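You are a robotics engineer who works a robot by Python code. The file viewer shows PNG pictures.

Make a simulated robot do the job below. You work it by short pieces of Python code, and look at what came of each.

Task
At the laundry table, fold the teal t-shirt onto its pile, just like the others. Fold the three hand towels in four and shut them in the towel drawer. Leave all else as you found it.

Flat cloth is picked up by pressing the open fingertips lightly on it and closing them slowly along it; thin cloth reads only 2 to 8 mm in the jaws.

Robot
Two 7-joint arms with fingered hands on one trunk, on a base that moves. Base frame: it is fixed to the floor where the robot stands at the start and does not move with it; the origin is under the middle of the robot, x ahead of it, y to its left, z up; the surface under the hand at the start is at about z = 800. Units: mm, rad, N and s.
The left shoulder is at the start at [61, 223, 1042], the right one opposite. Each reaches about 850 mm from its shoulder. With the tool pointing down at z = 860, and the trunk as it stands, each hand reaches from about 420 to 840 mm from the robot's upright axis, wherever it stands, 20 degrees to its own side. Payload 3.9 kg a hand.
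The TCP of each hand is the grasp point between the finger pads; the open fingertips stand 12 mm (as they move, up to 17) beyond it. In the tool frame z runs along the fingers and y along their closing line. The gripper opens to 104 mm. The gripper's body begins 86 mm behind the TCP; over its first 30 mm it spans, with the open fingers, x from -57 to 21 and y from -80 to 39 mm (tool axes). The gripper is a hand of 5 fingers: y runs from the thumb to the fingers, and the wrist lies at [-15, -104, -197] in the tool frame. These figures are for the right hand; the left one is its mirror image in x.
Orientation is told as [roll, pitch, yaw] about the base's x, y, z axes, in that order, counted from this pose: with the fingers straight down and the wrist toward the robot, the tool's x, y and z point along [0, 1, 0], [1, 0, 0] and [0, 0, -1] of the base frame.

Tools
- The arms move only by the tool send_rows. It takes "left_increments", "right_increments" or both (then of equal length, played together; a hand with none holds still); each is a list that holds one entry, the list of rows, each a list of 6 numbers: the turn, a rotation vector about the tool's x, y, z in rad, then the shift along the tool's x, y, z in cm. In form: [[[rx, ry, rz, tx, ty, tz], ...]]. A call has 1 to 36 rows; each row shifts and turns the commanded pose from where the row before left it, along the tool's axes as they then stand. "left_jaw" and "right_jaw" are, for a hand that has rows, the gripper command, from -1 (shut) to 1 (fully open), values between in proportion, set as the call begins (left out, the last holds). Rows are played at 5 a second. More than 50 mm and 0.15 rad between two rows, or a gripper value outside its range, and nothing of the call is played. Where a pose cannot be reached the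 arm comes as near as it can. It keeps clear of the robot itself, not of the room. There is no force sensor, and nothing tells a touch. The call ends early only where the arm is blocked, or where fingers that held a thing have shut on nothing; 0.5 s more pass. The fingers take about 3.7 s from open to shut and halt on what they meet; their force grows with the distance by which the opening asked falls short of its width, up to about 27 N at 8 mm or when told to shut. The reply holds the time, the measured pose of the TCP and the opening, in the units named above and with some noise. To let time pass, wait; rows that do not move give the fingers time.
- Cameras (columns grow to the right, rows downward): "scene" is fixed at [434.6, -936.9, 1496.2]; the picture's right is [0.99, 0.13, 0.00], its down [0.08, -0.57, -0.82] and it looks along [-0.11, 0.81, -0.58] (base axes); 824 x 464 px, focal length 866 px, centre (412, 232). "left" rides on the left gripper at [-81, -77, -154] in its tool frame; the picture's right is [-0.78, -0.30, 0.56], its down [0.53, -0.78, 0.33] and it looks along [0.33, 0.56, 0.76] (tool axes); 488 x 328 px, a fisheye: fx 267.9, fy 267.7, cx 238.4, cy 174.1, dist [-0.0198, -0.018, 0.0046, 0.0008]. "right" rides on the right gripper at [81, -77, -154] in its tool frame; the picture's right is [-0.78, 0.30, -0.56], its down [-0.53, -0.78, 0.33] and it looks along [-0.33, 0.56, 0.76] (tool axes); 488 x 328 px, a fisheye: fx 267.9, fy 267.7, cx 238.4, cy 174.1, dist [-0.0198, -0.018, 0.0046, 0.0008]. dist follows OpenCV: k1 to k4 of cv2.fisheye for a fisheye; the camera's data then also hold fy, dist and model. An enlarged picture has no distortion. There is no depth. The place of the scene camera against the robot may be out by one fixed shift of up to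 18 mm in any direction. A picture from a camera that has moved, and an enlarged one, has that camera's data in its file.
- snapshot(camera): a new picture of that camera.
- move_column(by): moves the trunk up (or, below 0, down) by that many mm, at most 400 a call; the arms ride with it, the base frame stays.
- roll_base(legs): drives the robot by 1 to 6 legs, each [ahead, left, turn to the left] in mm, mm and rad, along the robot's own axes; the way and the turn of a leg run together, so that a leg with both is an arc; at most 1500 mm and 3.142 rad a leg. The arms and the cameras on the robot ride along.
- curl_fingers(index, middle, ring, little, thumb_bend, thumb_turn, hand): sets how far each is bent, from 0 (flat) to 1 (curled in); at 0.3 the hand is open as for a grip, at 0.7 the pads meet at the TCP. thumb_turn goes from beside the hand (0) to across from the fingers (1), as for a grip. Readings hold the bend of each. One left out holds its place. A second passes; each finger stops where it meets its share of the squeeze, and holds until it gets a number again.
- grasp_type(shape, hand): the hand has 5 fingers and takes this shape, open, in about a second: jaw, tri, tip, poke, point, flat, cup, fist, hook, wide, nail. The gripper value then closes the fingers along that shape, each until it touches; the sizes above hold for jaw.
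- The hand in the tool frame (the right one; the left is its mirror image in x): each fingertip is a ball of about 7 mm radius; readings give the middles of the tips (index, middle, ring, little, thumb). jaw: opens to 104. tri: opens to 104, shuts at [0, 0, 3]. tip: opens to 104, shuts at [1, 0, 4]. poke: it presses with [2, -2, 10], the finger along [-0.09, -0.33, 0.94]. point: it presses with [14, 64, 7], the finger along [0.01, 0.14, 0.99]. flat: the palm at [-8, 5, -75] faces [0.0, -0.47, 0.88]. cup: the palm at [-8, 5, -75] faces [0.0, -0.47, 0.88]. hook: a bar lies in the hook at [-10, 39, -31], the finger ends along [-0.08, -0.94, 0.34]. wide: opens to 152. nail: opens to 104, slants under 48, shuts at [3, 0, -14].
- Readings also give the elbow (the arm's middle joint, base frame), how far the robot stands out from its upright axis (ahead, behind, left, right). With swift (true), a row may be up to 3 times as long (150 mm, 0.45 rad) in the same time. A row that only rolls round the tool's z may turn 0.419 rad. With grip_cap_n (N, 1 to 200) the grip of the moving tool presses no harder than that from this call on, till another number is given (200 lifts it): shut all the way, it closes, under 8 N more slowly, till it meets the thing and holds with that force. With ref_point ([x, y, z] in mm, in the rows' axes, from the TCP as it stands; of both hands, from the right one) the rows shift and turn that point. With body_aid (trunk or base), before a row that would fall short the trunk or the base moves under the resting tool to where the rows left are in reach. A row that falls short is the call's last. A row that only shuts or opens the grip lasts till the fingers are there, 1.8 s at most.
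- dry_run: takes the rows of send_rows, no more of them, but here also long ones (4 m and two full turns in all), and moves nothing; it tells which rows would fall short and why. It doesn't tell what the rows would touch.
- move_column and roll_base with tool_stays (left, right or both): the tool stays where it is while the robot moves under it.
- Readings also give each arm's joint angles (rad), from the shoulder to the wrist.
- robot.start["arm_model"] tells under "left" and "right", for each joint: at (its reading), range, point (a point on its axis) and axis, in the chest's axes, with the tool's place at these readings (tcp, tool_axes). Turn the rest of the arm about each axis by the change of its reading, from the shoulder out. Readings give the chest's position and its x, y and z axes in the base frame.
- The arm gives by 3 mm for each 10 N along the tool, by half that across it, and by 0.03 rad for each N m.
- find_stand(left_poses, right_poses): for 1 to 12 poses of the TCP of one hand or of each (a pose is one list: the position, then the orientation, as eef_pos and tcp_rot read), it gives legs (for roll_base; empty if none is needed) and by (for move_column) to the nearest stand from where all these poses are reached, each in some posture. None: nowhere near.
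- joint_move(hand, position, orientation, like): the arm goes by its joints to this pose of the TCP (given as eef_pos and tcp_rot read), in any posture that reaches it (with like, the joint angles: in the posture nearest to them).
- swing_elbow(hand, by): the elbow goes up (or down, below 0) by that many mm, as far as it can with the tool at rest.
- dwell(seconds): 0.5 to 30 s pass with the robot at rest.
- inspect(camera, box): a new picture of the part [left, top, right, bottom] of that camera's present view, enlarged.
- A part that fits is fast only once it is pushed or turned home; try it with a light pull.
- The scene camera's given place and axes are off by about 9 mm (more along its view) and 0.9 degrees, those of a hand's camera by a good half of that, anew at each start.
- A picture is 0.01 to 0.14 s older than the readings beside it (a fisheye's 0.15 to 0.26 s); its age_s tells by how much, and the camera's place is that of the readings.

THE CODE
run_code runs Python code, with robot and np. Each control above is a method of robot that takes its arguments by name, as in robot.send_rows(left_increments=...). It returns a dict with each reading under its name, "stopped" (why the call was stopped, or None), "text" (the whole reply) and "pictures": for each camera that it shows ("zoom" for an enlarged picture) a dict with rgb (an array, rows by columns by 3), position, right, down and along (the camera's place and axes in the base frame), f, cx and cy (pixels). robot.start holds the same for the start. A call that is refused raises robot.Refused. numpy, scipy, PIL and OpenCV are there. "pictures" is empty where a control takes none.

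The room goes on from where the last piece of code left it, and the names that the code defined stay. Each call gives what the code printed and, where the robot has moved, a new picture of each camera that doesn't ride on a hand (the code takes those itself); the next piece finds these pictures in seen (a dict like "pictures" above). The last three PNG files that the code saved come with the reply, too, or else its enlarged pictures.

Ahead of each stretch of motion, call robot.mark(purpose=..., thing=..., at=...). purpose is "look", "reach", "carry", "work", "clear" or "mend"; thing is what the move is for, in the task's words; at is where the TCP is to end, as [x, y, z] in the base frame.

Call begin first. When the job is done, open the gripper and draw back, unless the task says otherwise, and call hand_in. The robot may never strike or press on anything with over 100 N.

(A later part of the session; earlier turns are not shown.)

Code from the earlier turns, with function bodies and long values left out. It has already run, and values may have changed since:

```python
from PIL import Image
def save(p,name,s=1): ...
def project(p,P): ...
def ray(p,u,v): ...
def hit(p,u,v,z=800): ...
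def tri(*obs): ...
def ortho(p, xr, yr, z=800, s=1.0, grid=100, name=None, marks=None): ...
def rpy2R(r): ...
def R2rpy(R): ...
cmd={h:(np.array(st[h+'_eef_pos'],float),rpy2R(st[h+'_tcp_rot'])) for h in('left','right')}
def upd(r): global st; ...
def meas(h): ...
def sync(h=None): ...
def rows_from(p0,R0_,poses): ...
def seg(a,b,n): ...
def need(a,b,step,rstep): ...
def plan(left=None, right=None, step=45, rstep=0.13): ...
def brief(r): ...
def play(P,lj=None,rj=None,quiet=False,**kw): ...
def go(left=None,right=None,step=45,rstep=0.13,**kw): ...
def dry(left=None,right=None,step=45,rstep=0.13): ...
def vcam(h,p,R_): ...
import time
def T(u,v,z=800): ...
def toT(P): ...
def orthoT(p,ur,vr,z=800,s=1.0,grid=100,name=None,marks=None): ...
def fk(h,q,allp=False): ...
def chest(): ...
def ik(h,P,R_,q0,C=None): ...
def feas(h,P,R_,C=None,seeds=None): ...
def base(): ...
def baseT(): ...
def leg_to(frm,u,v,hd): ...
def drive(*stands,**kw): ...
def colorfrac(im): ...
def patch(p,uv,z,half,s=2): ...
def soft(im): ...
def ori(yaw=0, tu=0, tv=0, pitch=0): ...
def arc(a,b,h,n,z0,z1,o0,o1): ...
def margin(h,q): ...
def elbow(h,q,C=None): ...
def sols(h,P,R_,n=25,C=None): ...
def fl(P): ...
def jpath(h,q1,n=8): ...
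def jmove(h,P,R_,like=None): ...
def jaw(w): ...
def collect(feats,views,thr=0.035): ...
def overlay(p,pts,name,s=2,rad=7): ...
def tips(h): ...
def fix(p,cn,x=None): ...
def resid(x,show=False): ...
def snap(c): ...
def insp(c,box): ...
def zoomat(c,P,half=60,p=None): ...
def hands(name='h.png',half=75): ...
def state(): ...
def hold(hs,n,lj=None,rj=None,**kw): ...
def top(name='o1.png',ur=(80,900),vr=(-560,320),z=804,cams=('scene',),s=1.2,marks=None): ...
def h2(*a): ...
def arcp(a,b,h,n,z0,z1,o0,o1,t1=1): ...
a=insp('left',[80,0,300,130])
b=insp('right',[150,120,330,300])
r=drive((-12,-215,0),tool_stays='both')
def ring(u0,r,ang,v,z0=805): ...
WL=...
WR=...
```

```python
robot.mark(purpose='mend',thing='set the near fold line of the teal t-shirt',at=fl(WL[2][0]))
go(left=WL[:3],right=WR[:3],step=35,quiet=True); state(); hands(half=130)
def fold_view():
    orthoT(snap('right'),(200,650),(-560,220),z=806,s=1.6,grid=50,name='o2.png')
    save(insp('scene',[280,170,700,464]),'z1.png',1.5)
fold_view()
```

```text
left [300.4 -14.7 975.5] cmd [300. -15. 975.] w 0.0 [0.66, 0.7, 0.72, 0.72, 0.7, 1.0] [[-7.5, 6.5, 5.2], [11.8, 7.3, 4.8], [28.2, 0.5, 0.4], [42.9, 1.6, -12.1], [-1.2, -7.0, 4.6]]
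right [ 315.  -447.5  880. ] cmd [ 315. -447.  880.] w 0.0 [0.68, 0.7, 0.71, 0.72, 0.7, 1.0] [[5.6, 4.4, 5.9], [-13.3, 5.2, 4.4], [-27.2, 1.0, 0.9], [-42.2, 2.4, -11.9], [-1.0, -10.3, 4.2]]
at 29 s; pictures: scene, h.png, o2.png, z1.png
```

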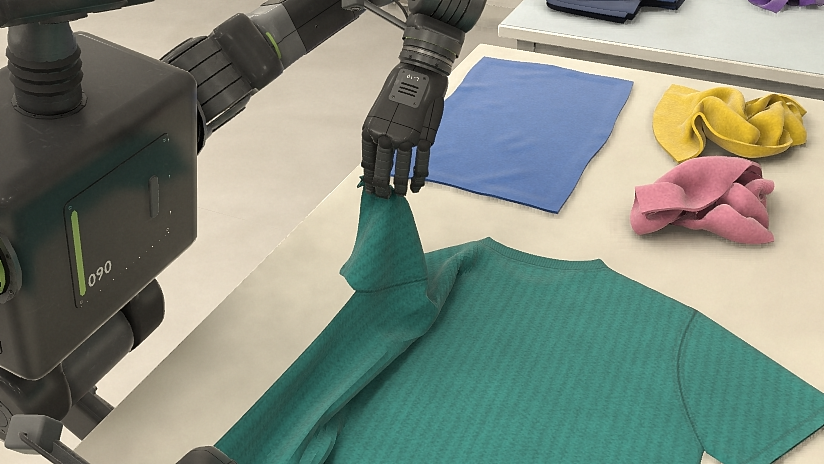

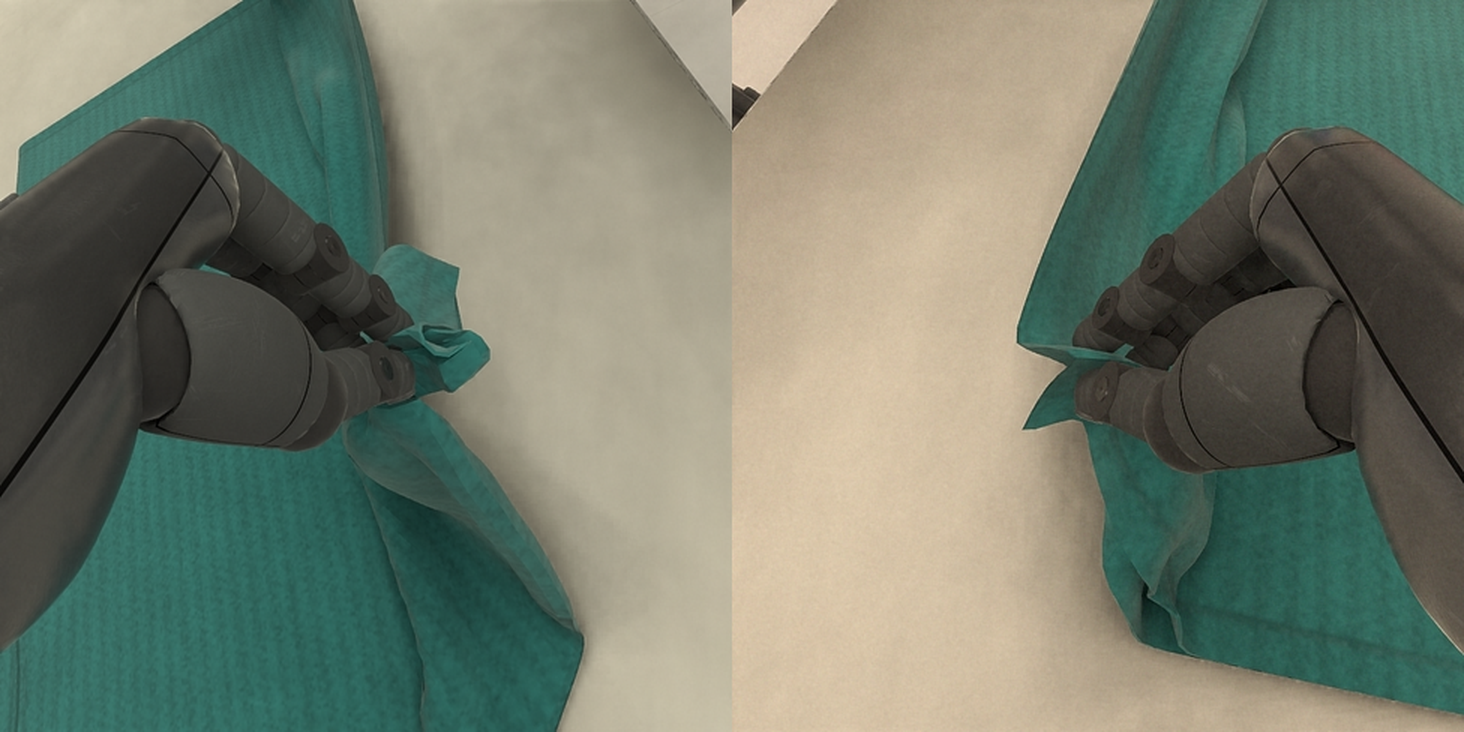

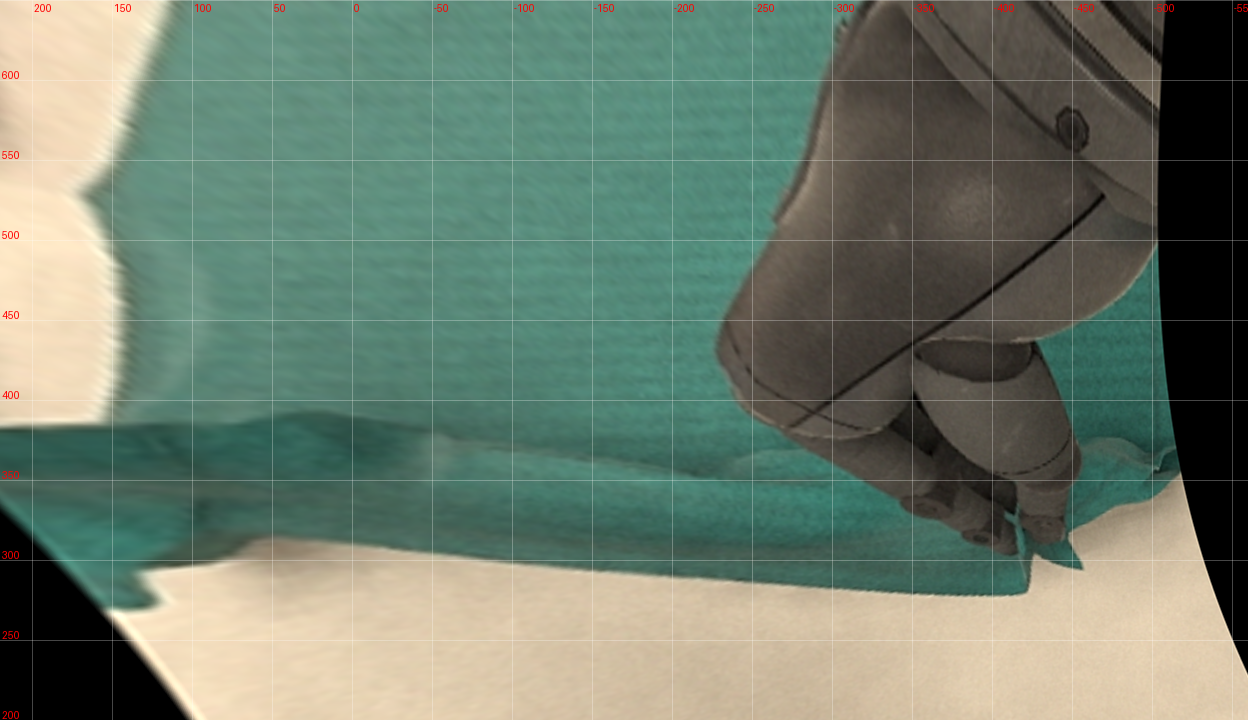

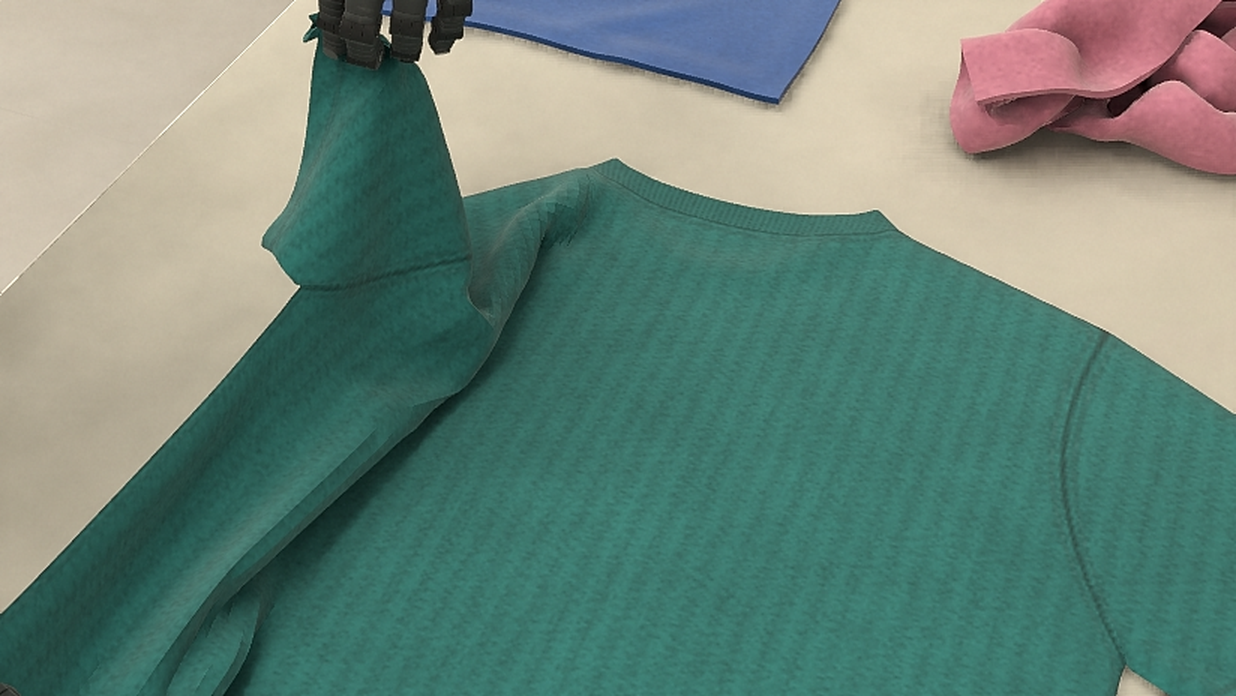

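```python
WL=[(T(225,-10,988),ori(-85,tu=-10))]; WR=[(T(262,-450,876),ori(85,tu=-10))]
r=dry(left=WL,right=WR,step=20)
if 'short' not in r['text']:
    robot.mark(purpose='mend',thing='set the near fold line of the teal t-shirt',at=fl(WL[0][0]))
    go(left=WL,right=WR,step=20,quiet=True); state(); hands(half=130); fold_view()
```

```text
4 rows: every row is in reach
left fingertips at the last pose, as now bent (base frame): [[204.0, -80.0, 984.0], [222.0, -85.0, 981.0], [240.0, -82.0, 983.0], [256.0, -87.0, 992.0], [212.0, -69.0, 984.0]]
right fingertips at the last pose, as now bent (base frame): [[114.0, -500.0, 872.0], [132.0, -508.0, 869.0], [144.0, -517.0, 870.0], [159.0, -522.0, 881.0], [114.0, -517.0, 872.0]]
left [225.5  -9.4 987.6] cmd [225. -10. 988.] w 0.0 [0.66, 0.7, 0.72, 0.72, 0.7, 1.0] [[-7.5, 6.5, 5.2], [11.8, 7.3, 4.8], [28.2, 0.5, 0.4], [42.9, 1.6, -12.1], [-1.2, -7.0, 4.6]]
right [ 262.4 -450.1  876. ] cmd [ 262. -450.  876.] w 0.0 [0.67, 0.7, 0.71, 0.72, 0.7, 1.0] [[5.6, 4.4, 5.9], [-13.3, 5.2, 4.4], [-27.2, 1.0, 0.9], [-42.2, 2.4, -11.9], [-1.0, -10.3, 4.2]]
at 31 s; pictures: scene, h.png, o2.png, z1.png
```

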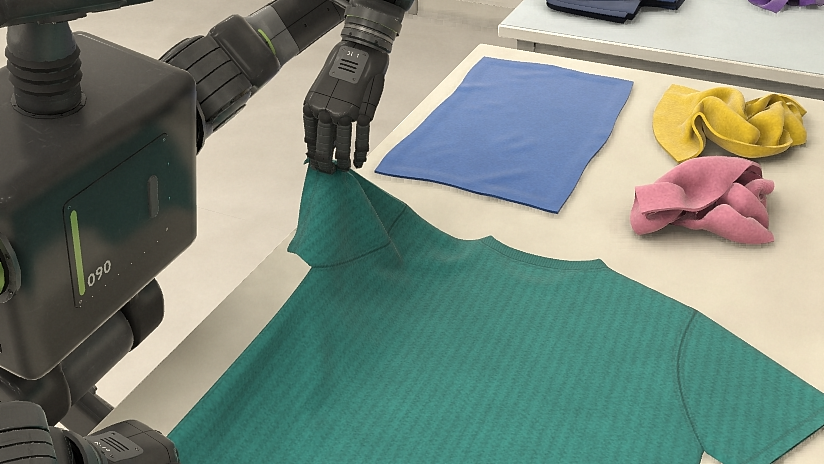

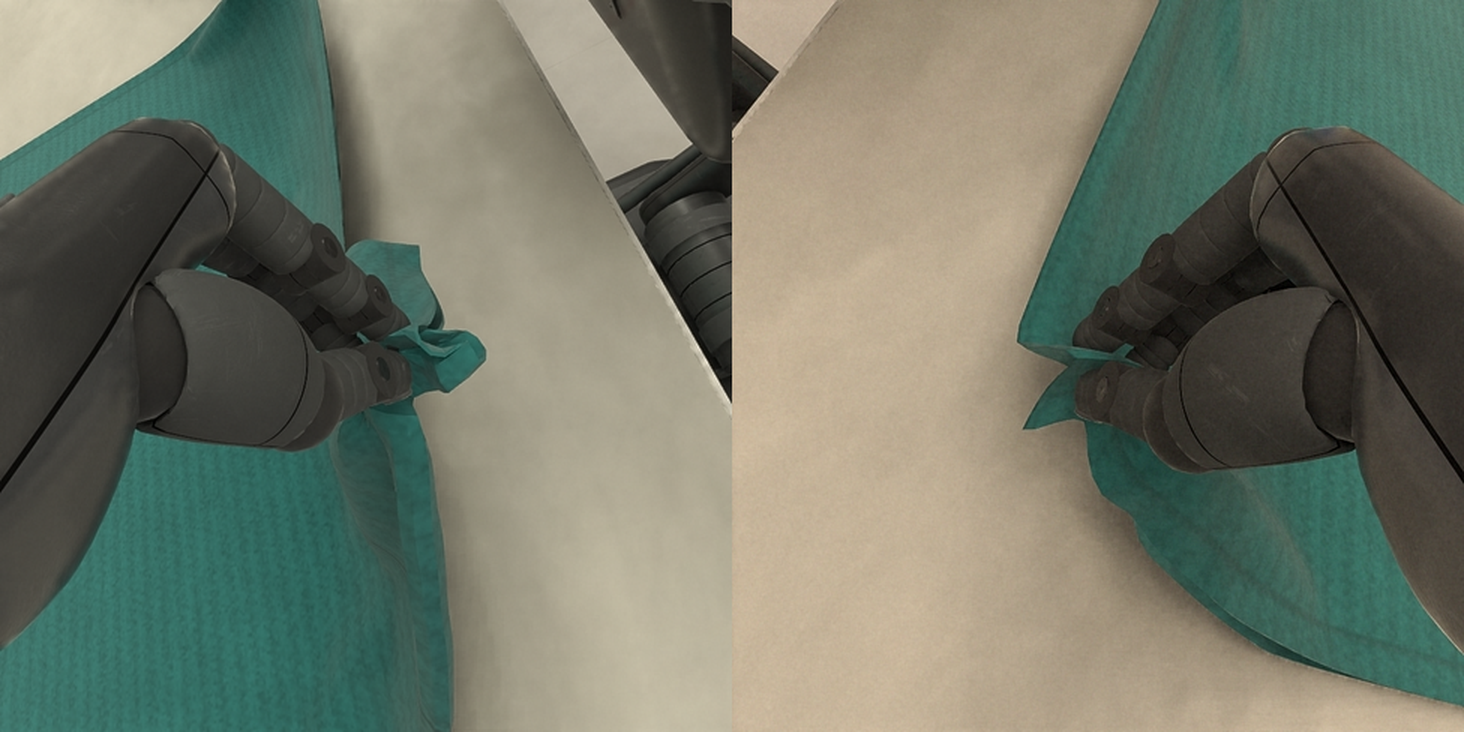

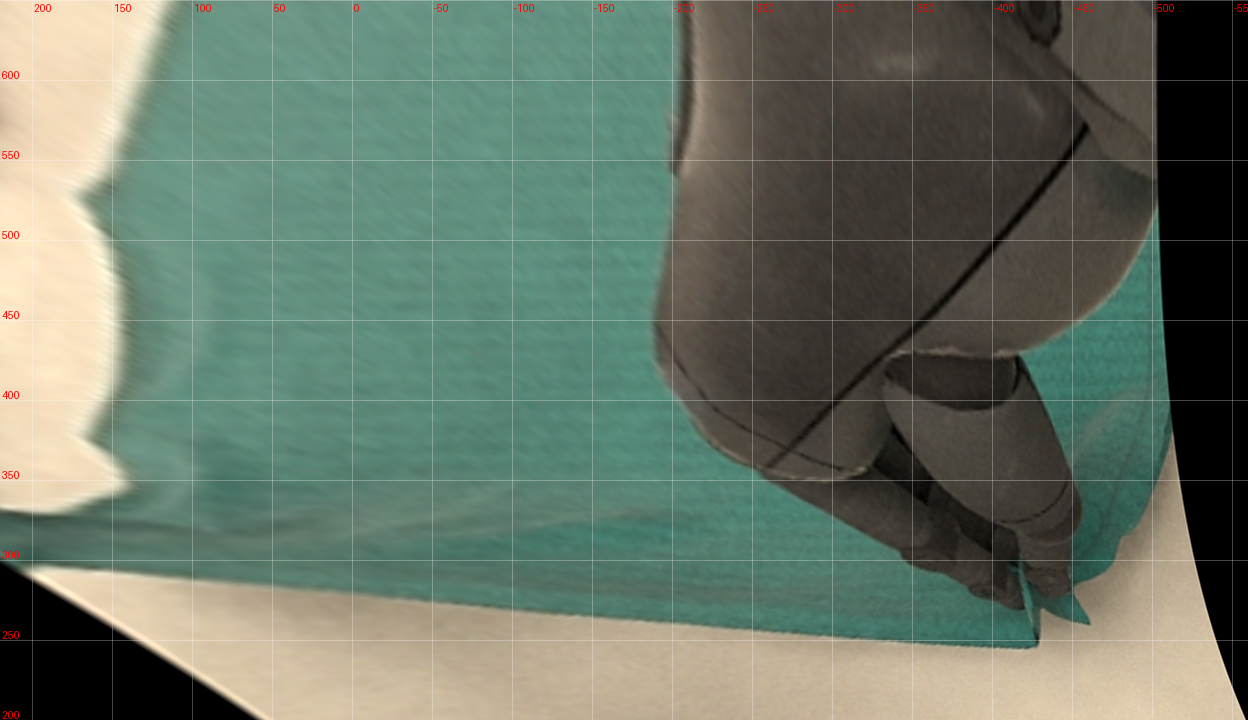

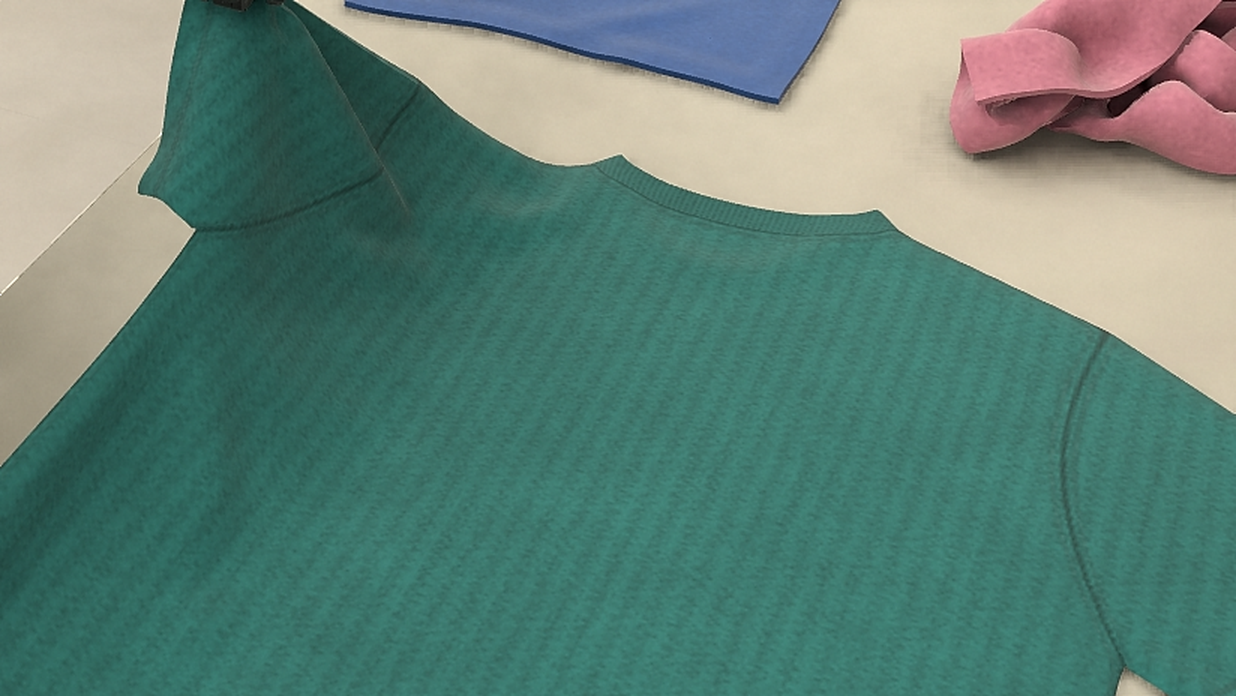

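```python
WL=[(T(222,-10,942),ori(-85,tu=-10)),(T(265,-12,950),ori(-85,tu=-15)),(T(320,-13,956),ori(-85,tu=-28)),(T(380,-14,945),ori(-85,tu=-42)),(T(425,-14,920),ori(-85,tu=-54)),(T(448,-14,898),ori(-85,tu=-61))]
WR=[(T(270,-449,850),ori(85,tu=-12)),(T(295,-448,856),ori(85,tu=-22)),(T(322,-447,861),ori(85,tu=-36)),(T(345,-447,862),ori(85,tu=-50)),(T(360,-447,860),ori(85,tu=-63)),(T(368,-447,858),ori(85,tu=-72))]
r=dry(left=WL,right=WR,step=30)
if 'short' not in r['text']:
    robot.mark(purpose='work',thing='fold the near side of the teal t-shirt over',at=fl(WL[-1][0]))
    go(left=WL,right=WR,step=30,quiet=True); state(); hands(half=130); top(ur=(200,750),vr=(-360,240),s=1.6)
    orthoT(snap('right'),(200,650),(-560,220),z=806,s=1.6,grid=50,name='o2.png')
```

```text
13 rows: every row is in reach
left fingertips at the last pose, as now bent (base frame): [[416.0, -150.0, 901.0], [425.0, -152.0, 885.0], [438.0, -147.0, 874.0], [455.0, -153.0, 866.0], [423.0, -138.0, 897.0]]
right fingertips at the last pose, as now bent (base frame): [[215.0, -529.0, 862.0], [221.0, -532.0, 843.0], [227.0, -540.0, 831.0], [243.0, -545.0, 822.0], [213.0, -545.0, 857.0]]
left [449.1 -13.5 898.2] cmd [448. -14. 898.] w 0.0 [0.66, 0.7, 0.72, 0.72, 0.7, 1.0] [[-7.5, 6.5, 5.2], [11.7, 6.1, 4.2], [28.2, 0.5, 0.4], [42.9, 1.6, -12.1], [-0.5, -6.7, 4.2]]
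right [ 369.1 -447.7  857.6] cmd [ 368. -447.  858.] w 0.0 [0.68, 0.7, 0.71, 0.72, 0.7, 1.0] [[5.6, 4.4, 5.9], [-13.3, 5.2, 4.4], [-27.2, 1.0, 0.9], [-42.2, 2.4, -11.9], [-1.0, -10.3, 4.2]]
at 35 s; pictures: scene, h.png, o1.png, o2.png
```

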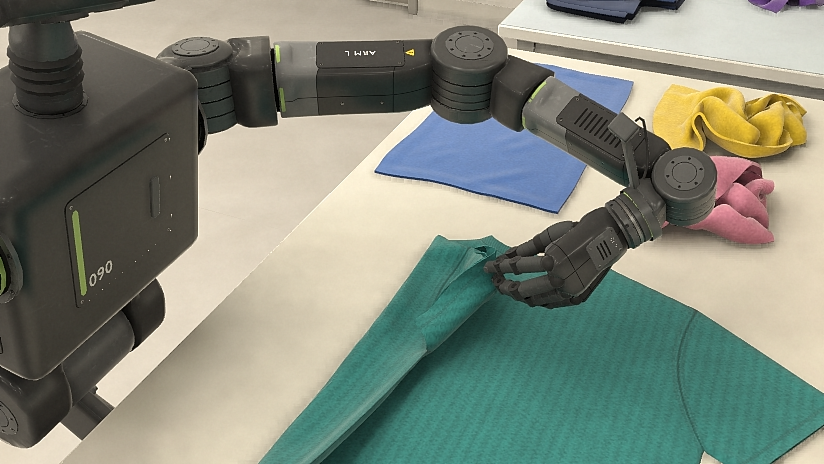

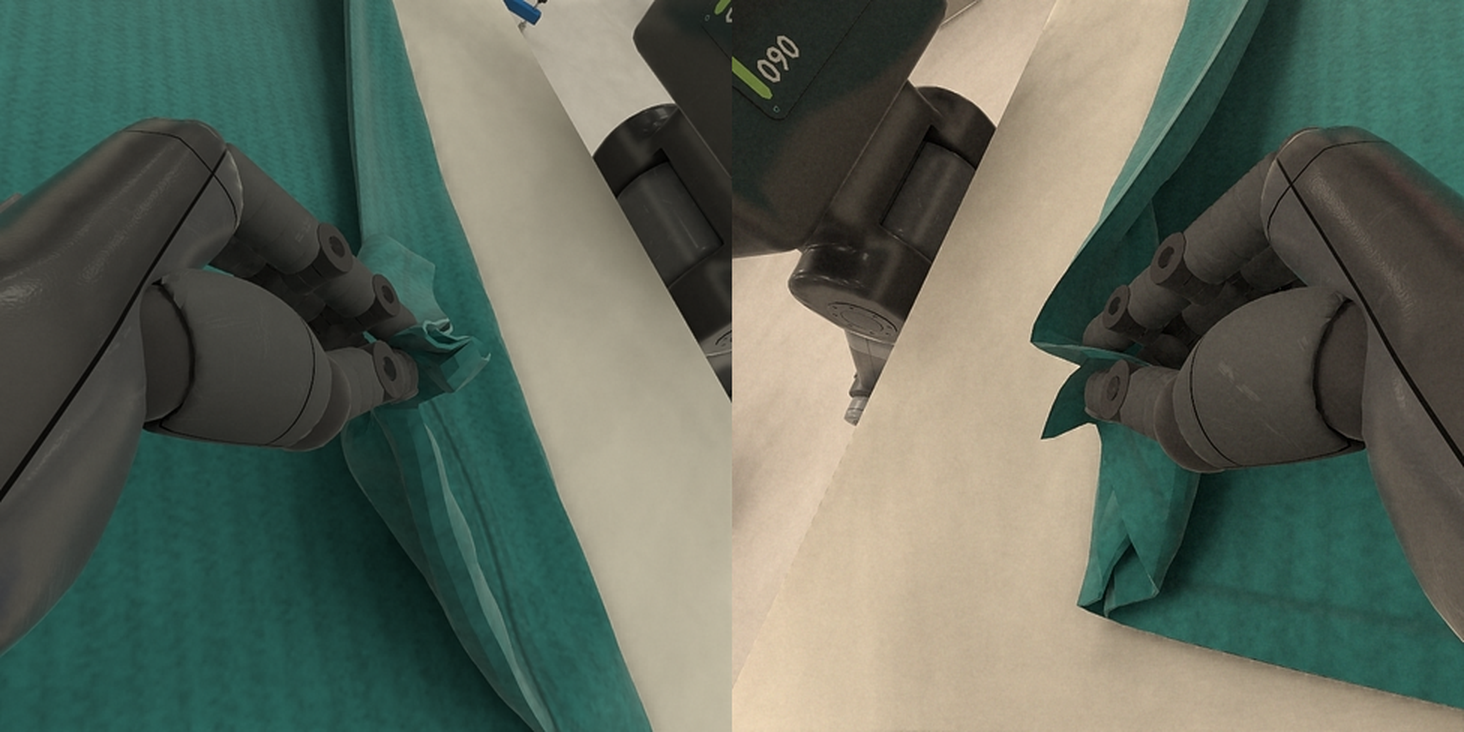

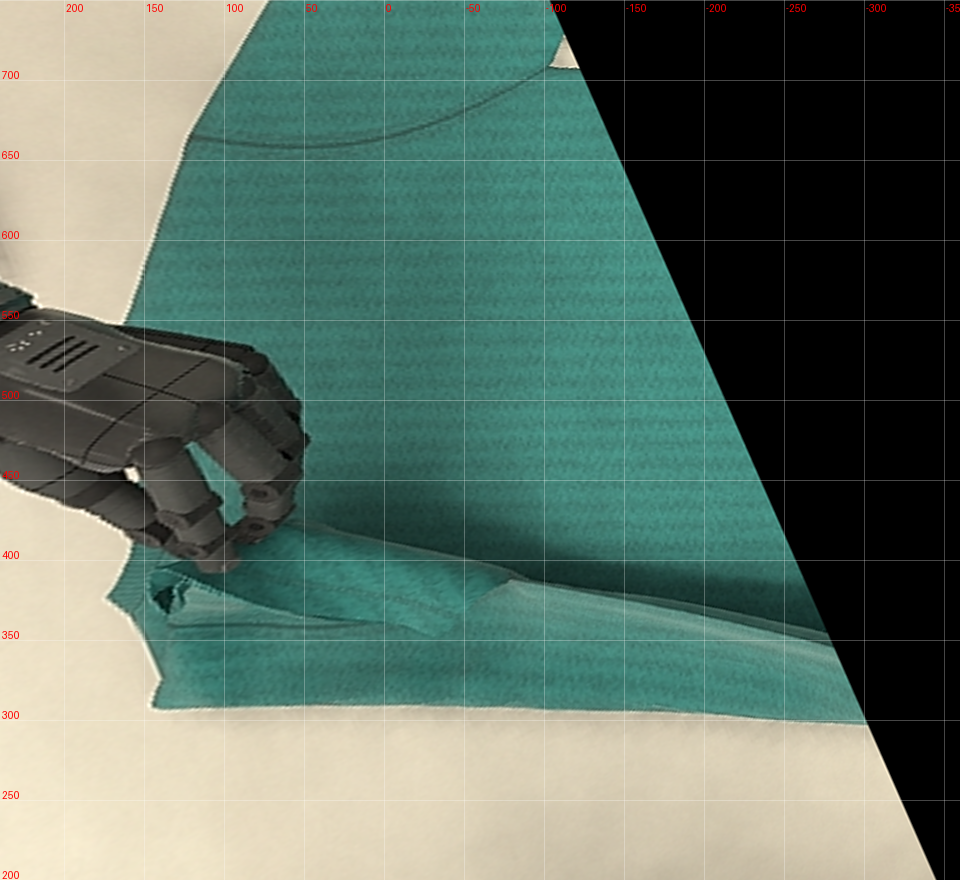

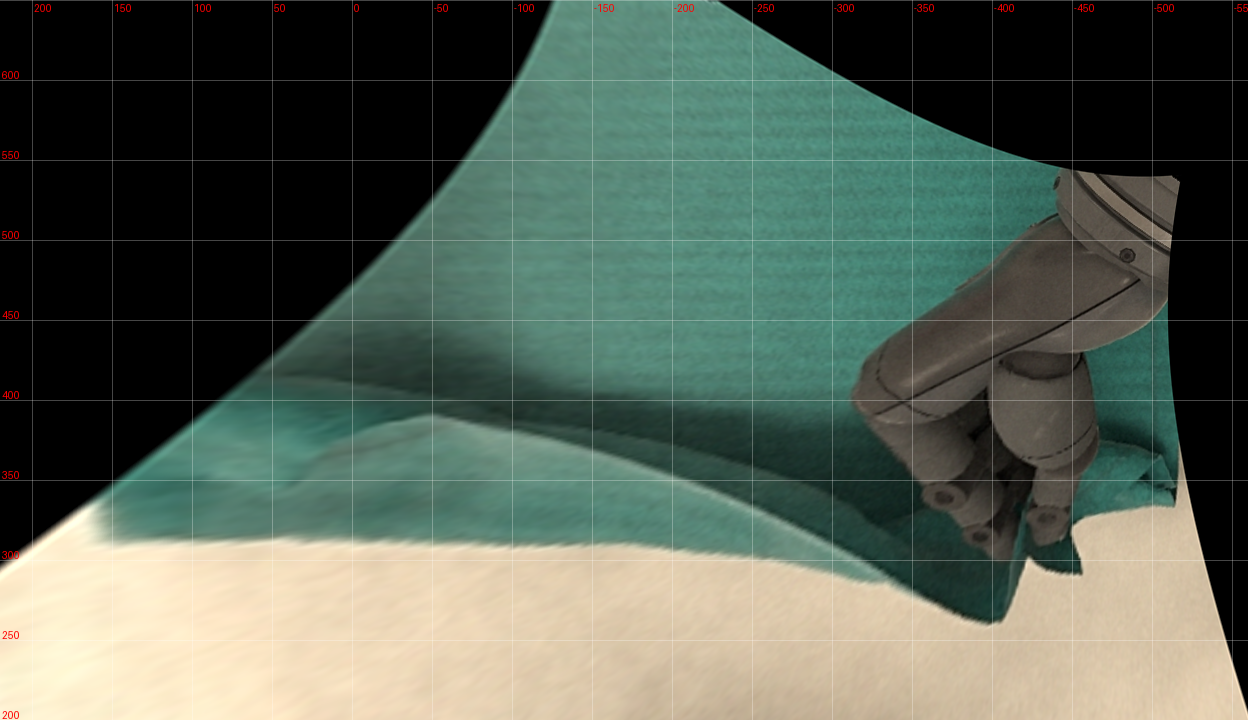

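```python
WL=[(T(466,-12,890),ori(-85,tu=-58))]; WR=[(T(392,-460,853),ori(85,tu=-72))]
r=dry(left=WL,right=WR,step=12)
if 'short' not in r['text']:
    go(left=WL,right=WR,step=12,quiet=True); state(); hands(half=130); top(ur=(200,750),vr=(-360,240),s=1.6)
    orthoT(snap('right'),(200,650),(-560,220),z=806,s=1.6,grid=50,name='o2.png')
```

```text
3 rows: every row is in reach
left fingertips at the last pose, as now bent (base frame): [[433.0, -153.0, 893.0], [444.0, -155.0, 877.0], [457.0, -151.0, 866.0], [475.0, -157.0, 860.0], [441.0, -141.0, 888.0]]
right fingertips at the last pose, as now bent (base frame): [[235.0, -548.0, 857.0], [240.0, -552.0, 838.0], [246.0, -559.0, 826.0], [262.0, -564.0, 817.0], [233.0, -564.0, 852.0]]
left [467.5 -11.9 890.3] cmd [466. -12. 890.] w 0.0 [0.66, 0.7, 0.72, 0.72, 0.7, 1.0] [[-7.5, 6.5, 5.2], [11.7, 6.1, 4.2], [28.2, 0.5, 0.4], [42.9, 1.6, -12.1], [-0.5, -6.7, 4.2]]
right [ 393.  -460.6  853.2] cmd [ 392. -460.  853.] w 0.0 [0.68, 0.7, 0.71, 0.72, 0.7, 1.0] [[5.6, 4.4, 5.9], [-13.3, 5.2, 4.4], [-27.2, 1.0, 0.9], [-42.2, 2.4, -11.9], [-1.0, -10.3, 4.2]]
at 36 s; pictures: scene, h.png, o1.png, o2.png
```

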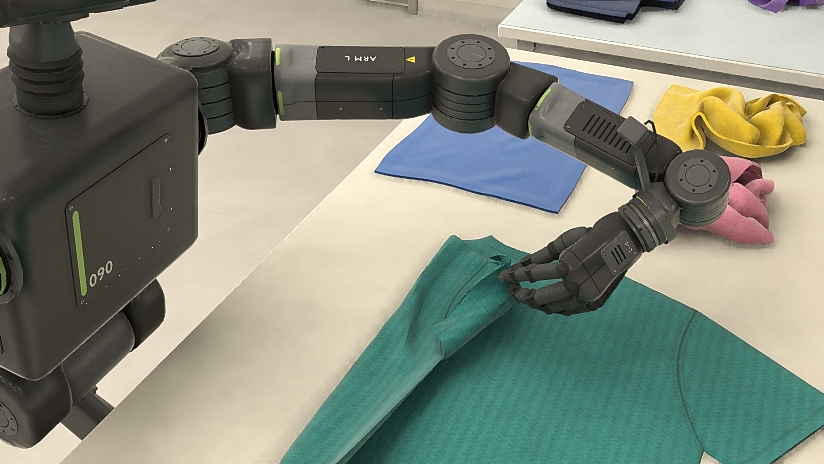

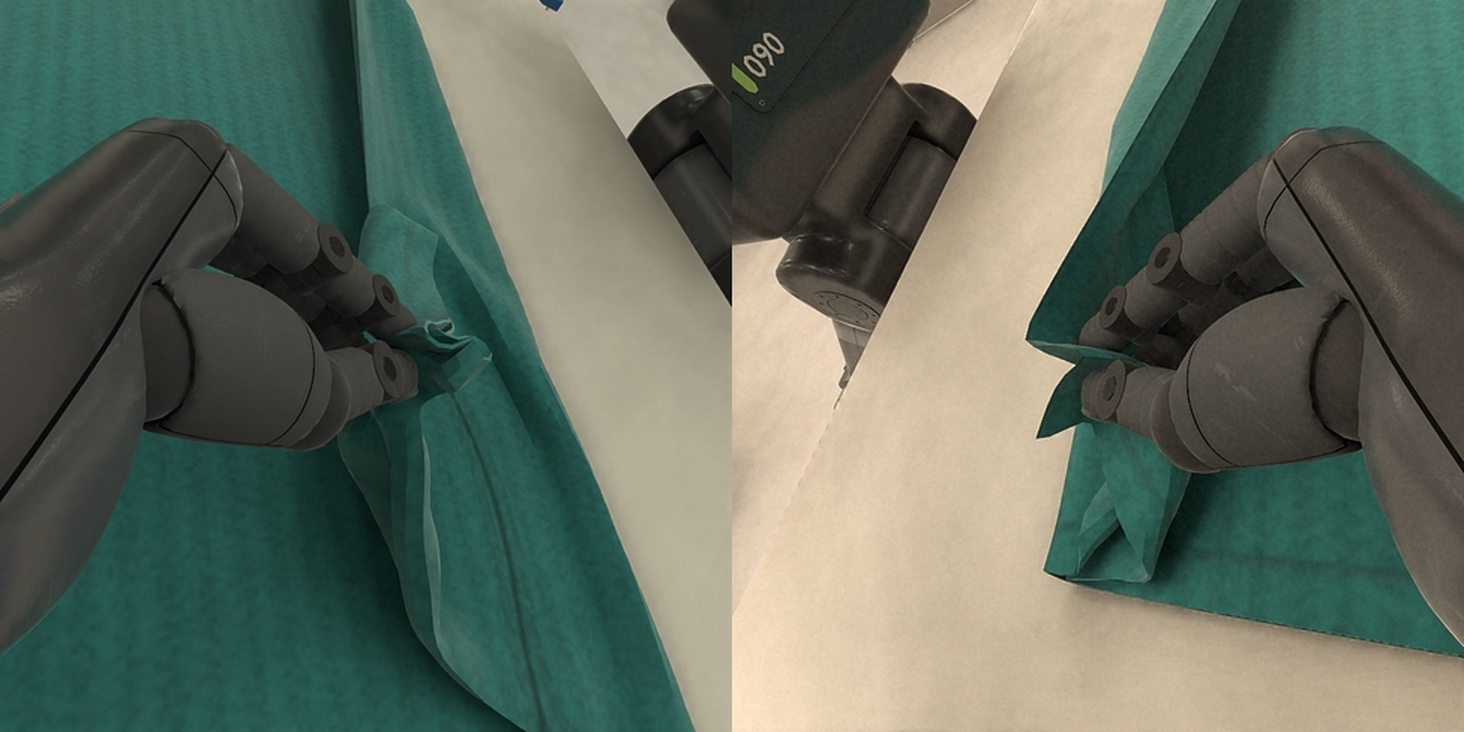

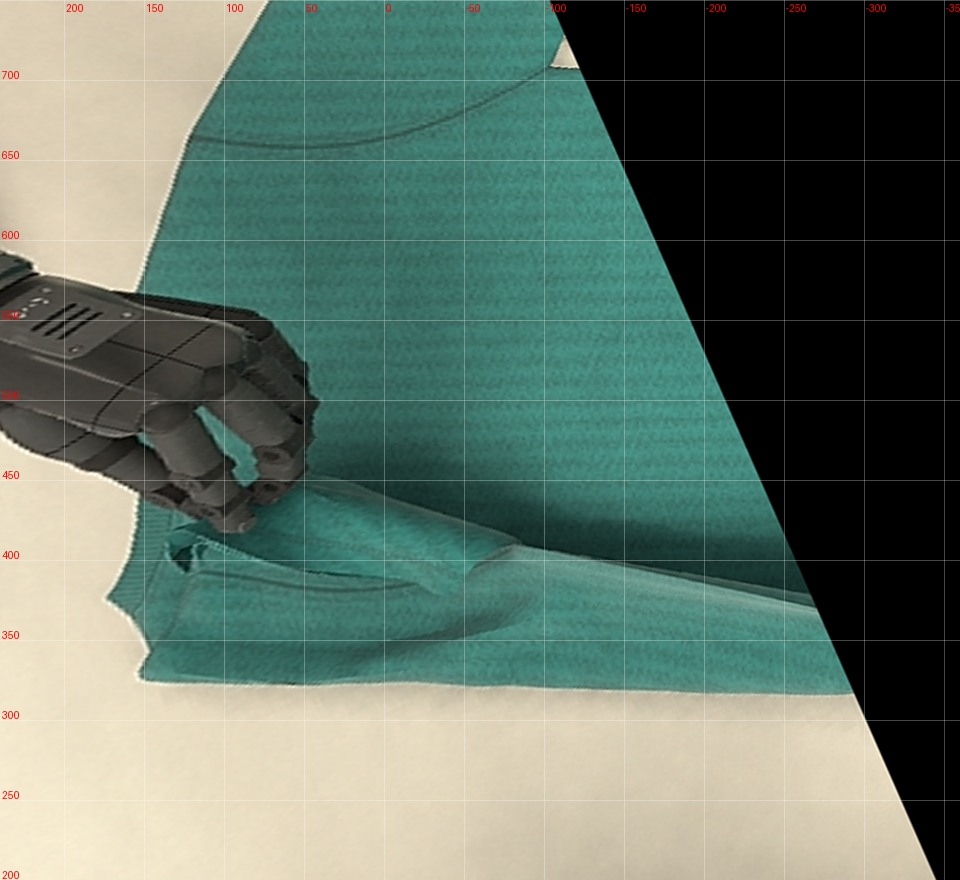

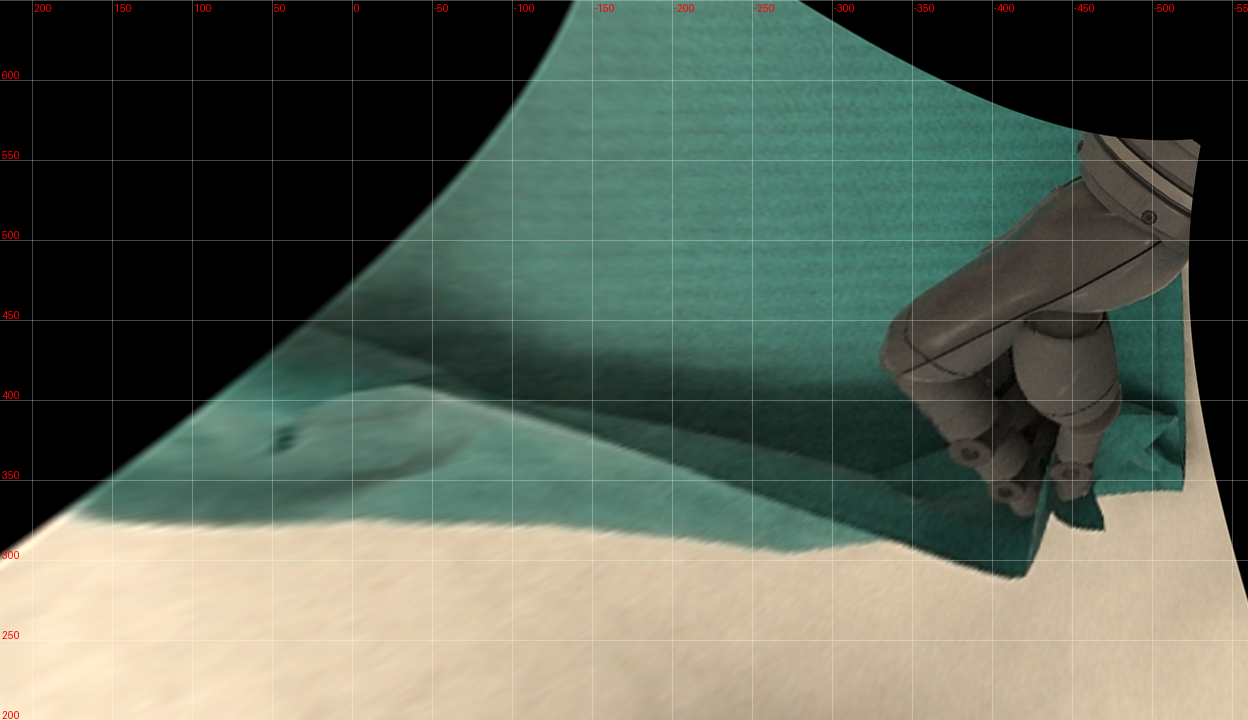

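```python
WL=[(T(495,-12,900),ori(-85,tu=-48)),(T(600,0,940),ori(-60,tu=0))]; WR=[(T(440,-460,858),ori(85,tu=-65)),(T(560,-465,930),ori(70,tu=0))]
r=dry(left=WL,right=WR)
robot.mark(purpose='clear',thing='near side of the teal t-shirt',at=fl(WL[-1][0]))
P=plan(WL,WR,step=[20,45]); P={h:[cmd[h]]*4+P[h] for h in P}
play(P,lj=jaw(40),rj=jaw(40),quiet=True); state()
time.sleep(.3); save(insp('scene',[280,170,700,464]),'z1.png',1.5)
orthoT(snap('right'),(200,800),(-600,220),z=806,s=1.4,grid=50,name='o2.png'); orthoT(snap('left'),(200,800),(-600,220),z=806,s=1.4,grid=50,name='o3.png')
```

```text
11 rows: every row is in reach
left fingertips at the last pose, as now bent (base frame): [[569.0, -185.0, 935.0], [587.0, -181.0, 936.0], [601.0, -171.0, 940.0], [616.0, -170.0, 952.0], [572.0, -170.0, 936.0]]
right fingertips at the last pose, as now bent (base frame): [[396.0, -602.0, 926.0], [412.0, -614.0, 926.0], [421.0, -626.0, 930.0], [433.0, -634.0, 943.0], [393.0, -618.0, 927.0]]
left [6.002e+02 2.000e-01 9.401e+02] cmd [600.  -0. 940.] w 41.0 [0.54, 0.55, 0.54, 0.55, 0.54, 1.0] [[-6.0, 27.8, 3.6], [11.2, 26.8, 4.5], [28.6, 28.2, -0.7], [41.5, 28.5, -12.8], [-1.1, -27.6, 2.3]]
right [ 560.2 -464.6  930.3] cmd [ 560. -465.  930.] w 39.9 [0.54, 0.54, 0.55, 0.55, 0.55, 1.0] [[5.7, 27.3, 4.0], [-10.9, 27.0, 4.3], [-26.9, 27.5, 0.0], [-43.6, 28.5, -12.2], [-0.1, -27.7, 2.7]]
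at 42 s; pictures: scene, z1.png, o2.png, o3.png
```

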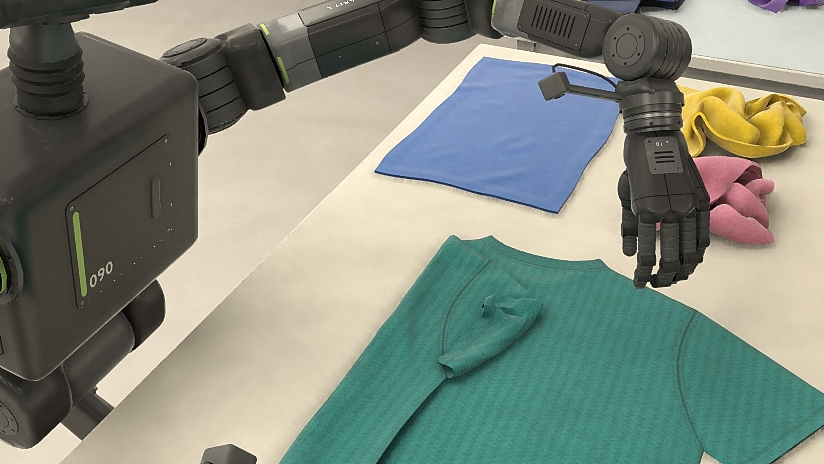

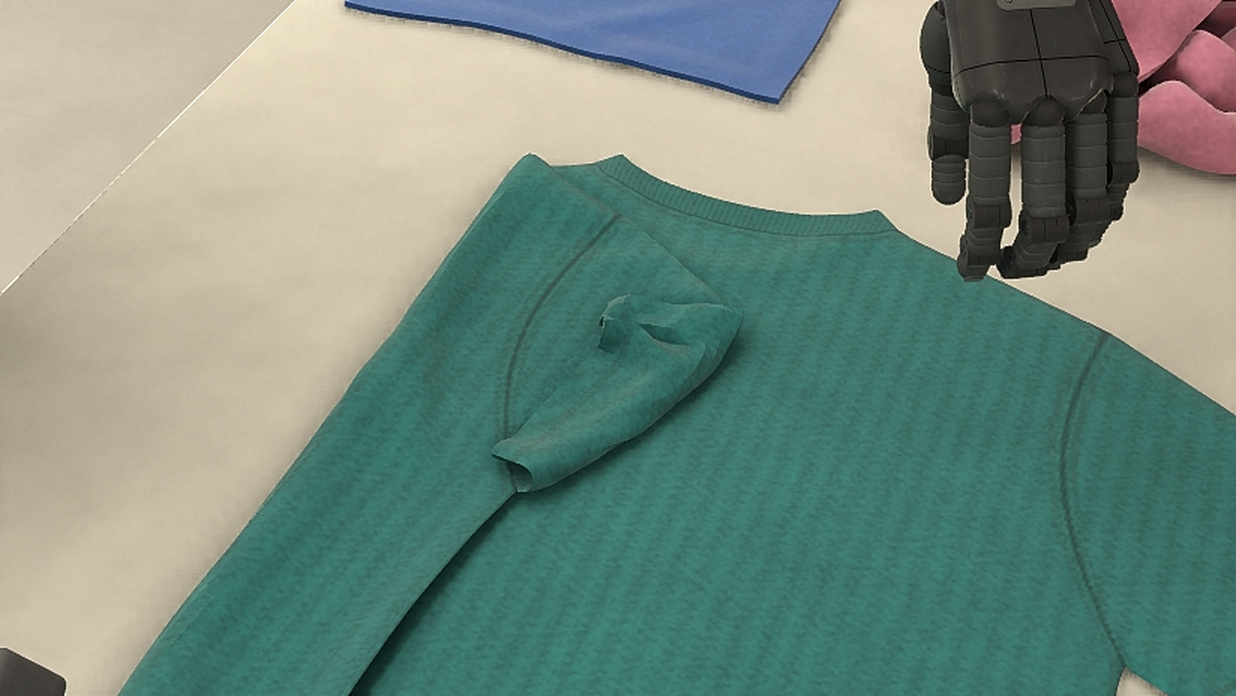

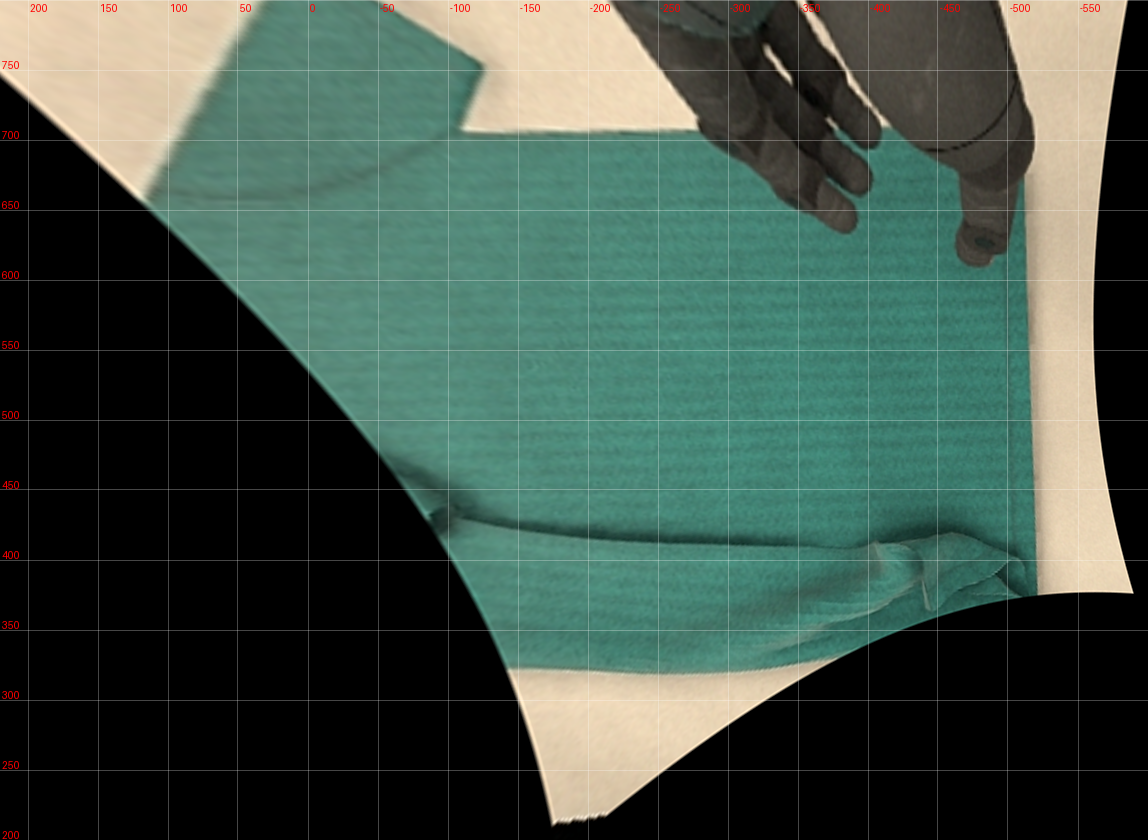

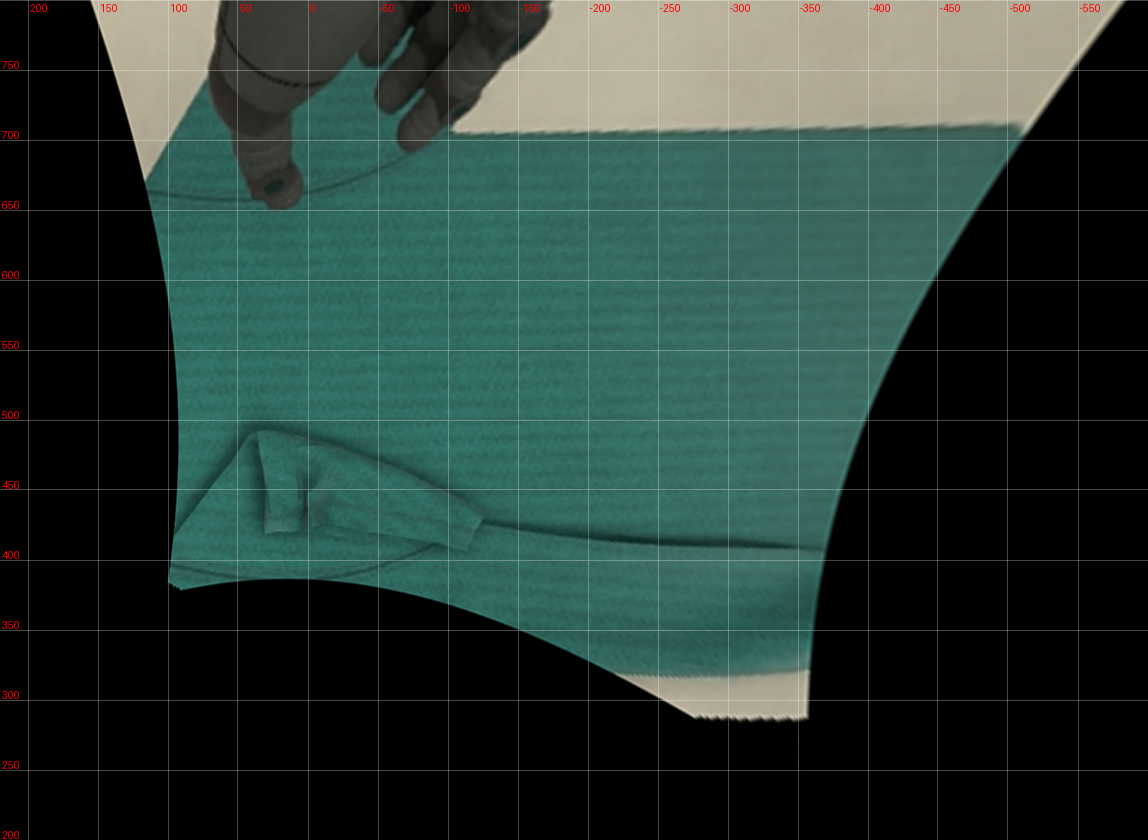

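```python
a=zoomat('right',T(385,-460,810),60); save(a,'z1.png',2)
b=zoomat('left',T(450,-20,810),60); save(b,'z2.png',2)
I1=orthoT(a,(300,480),(-560,-340),z=812,s=3.5,grid=20); I2=orthoT(b,(360,540),(-150,70),z=815,s=3.5,grid=20)
Image.fromarray(np.hstack([np.array(I2),np.array(I1)])).save('o1.png')
```

```text
at 42 s; pictures: z1.png, z2.png, o1.png
```

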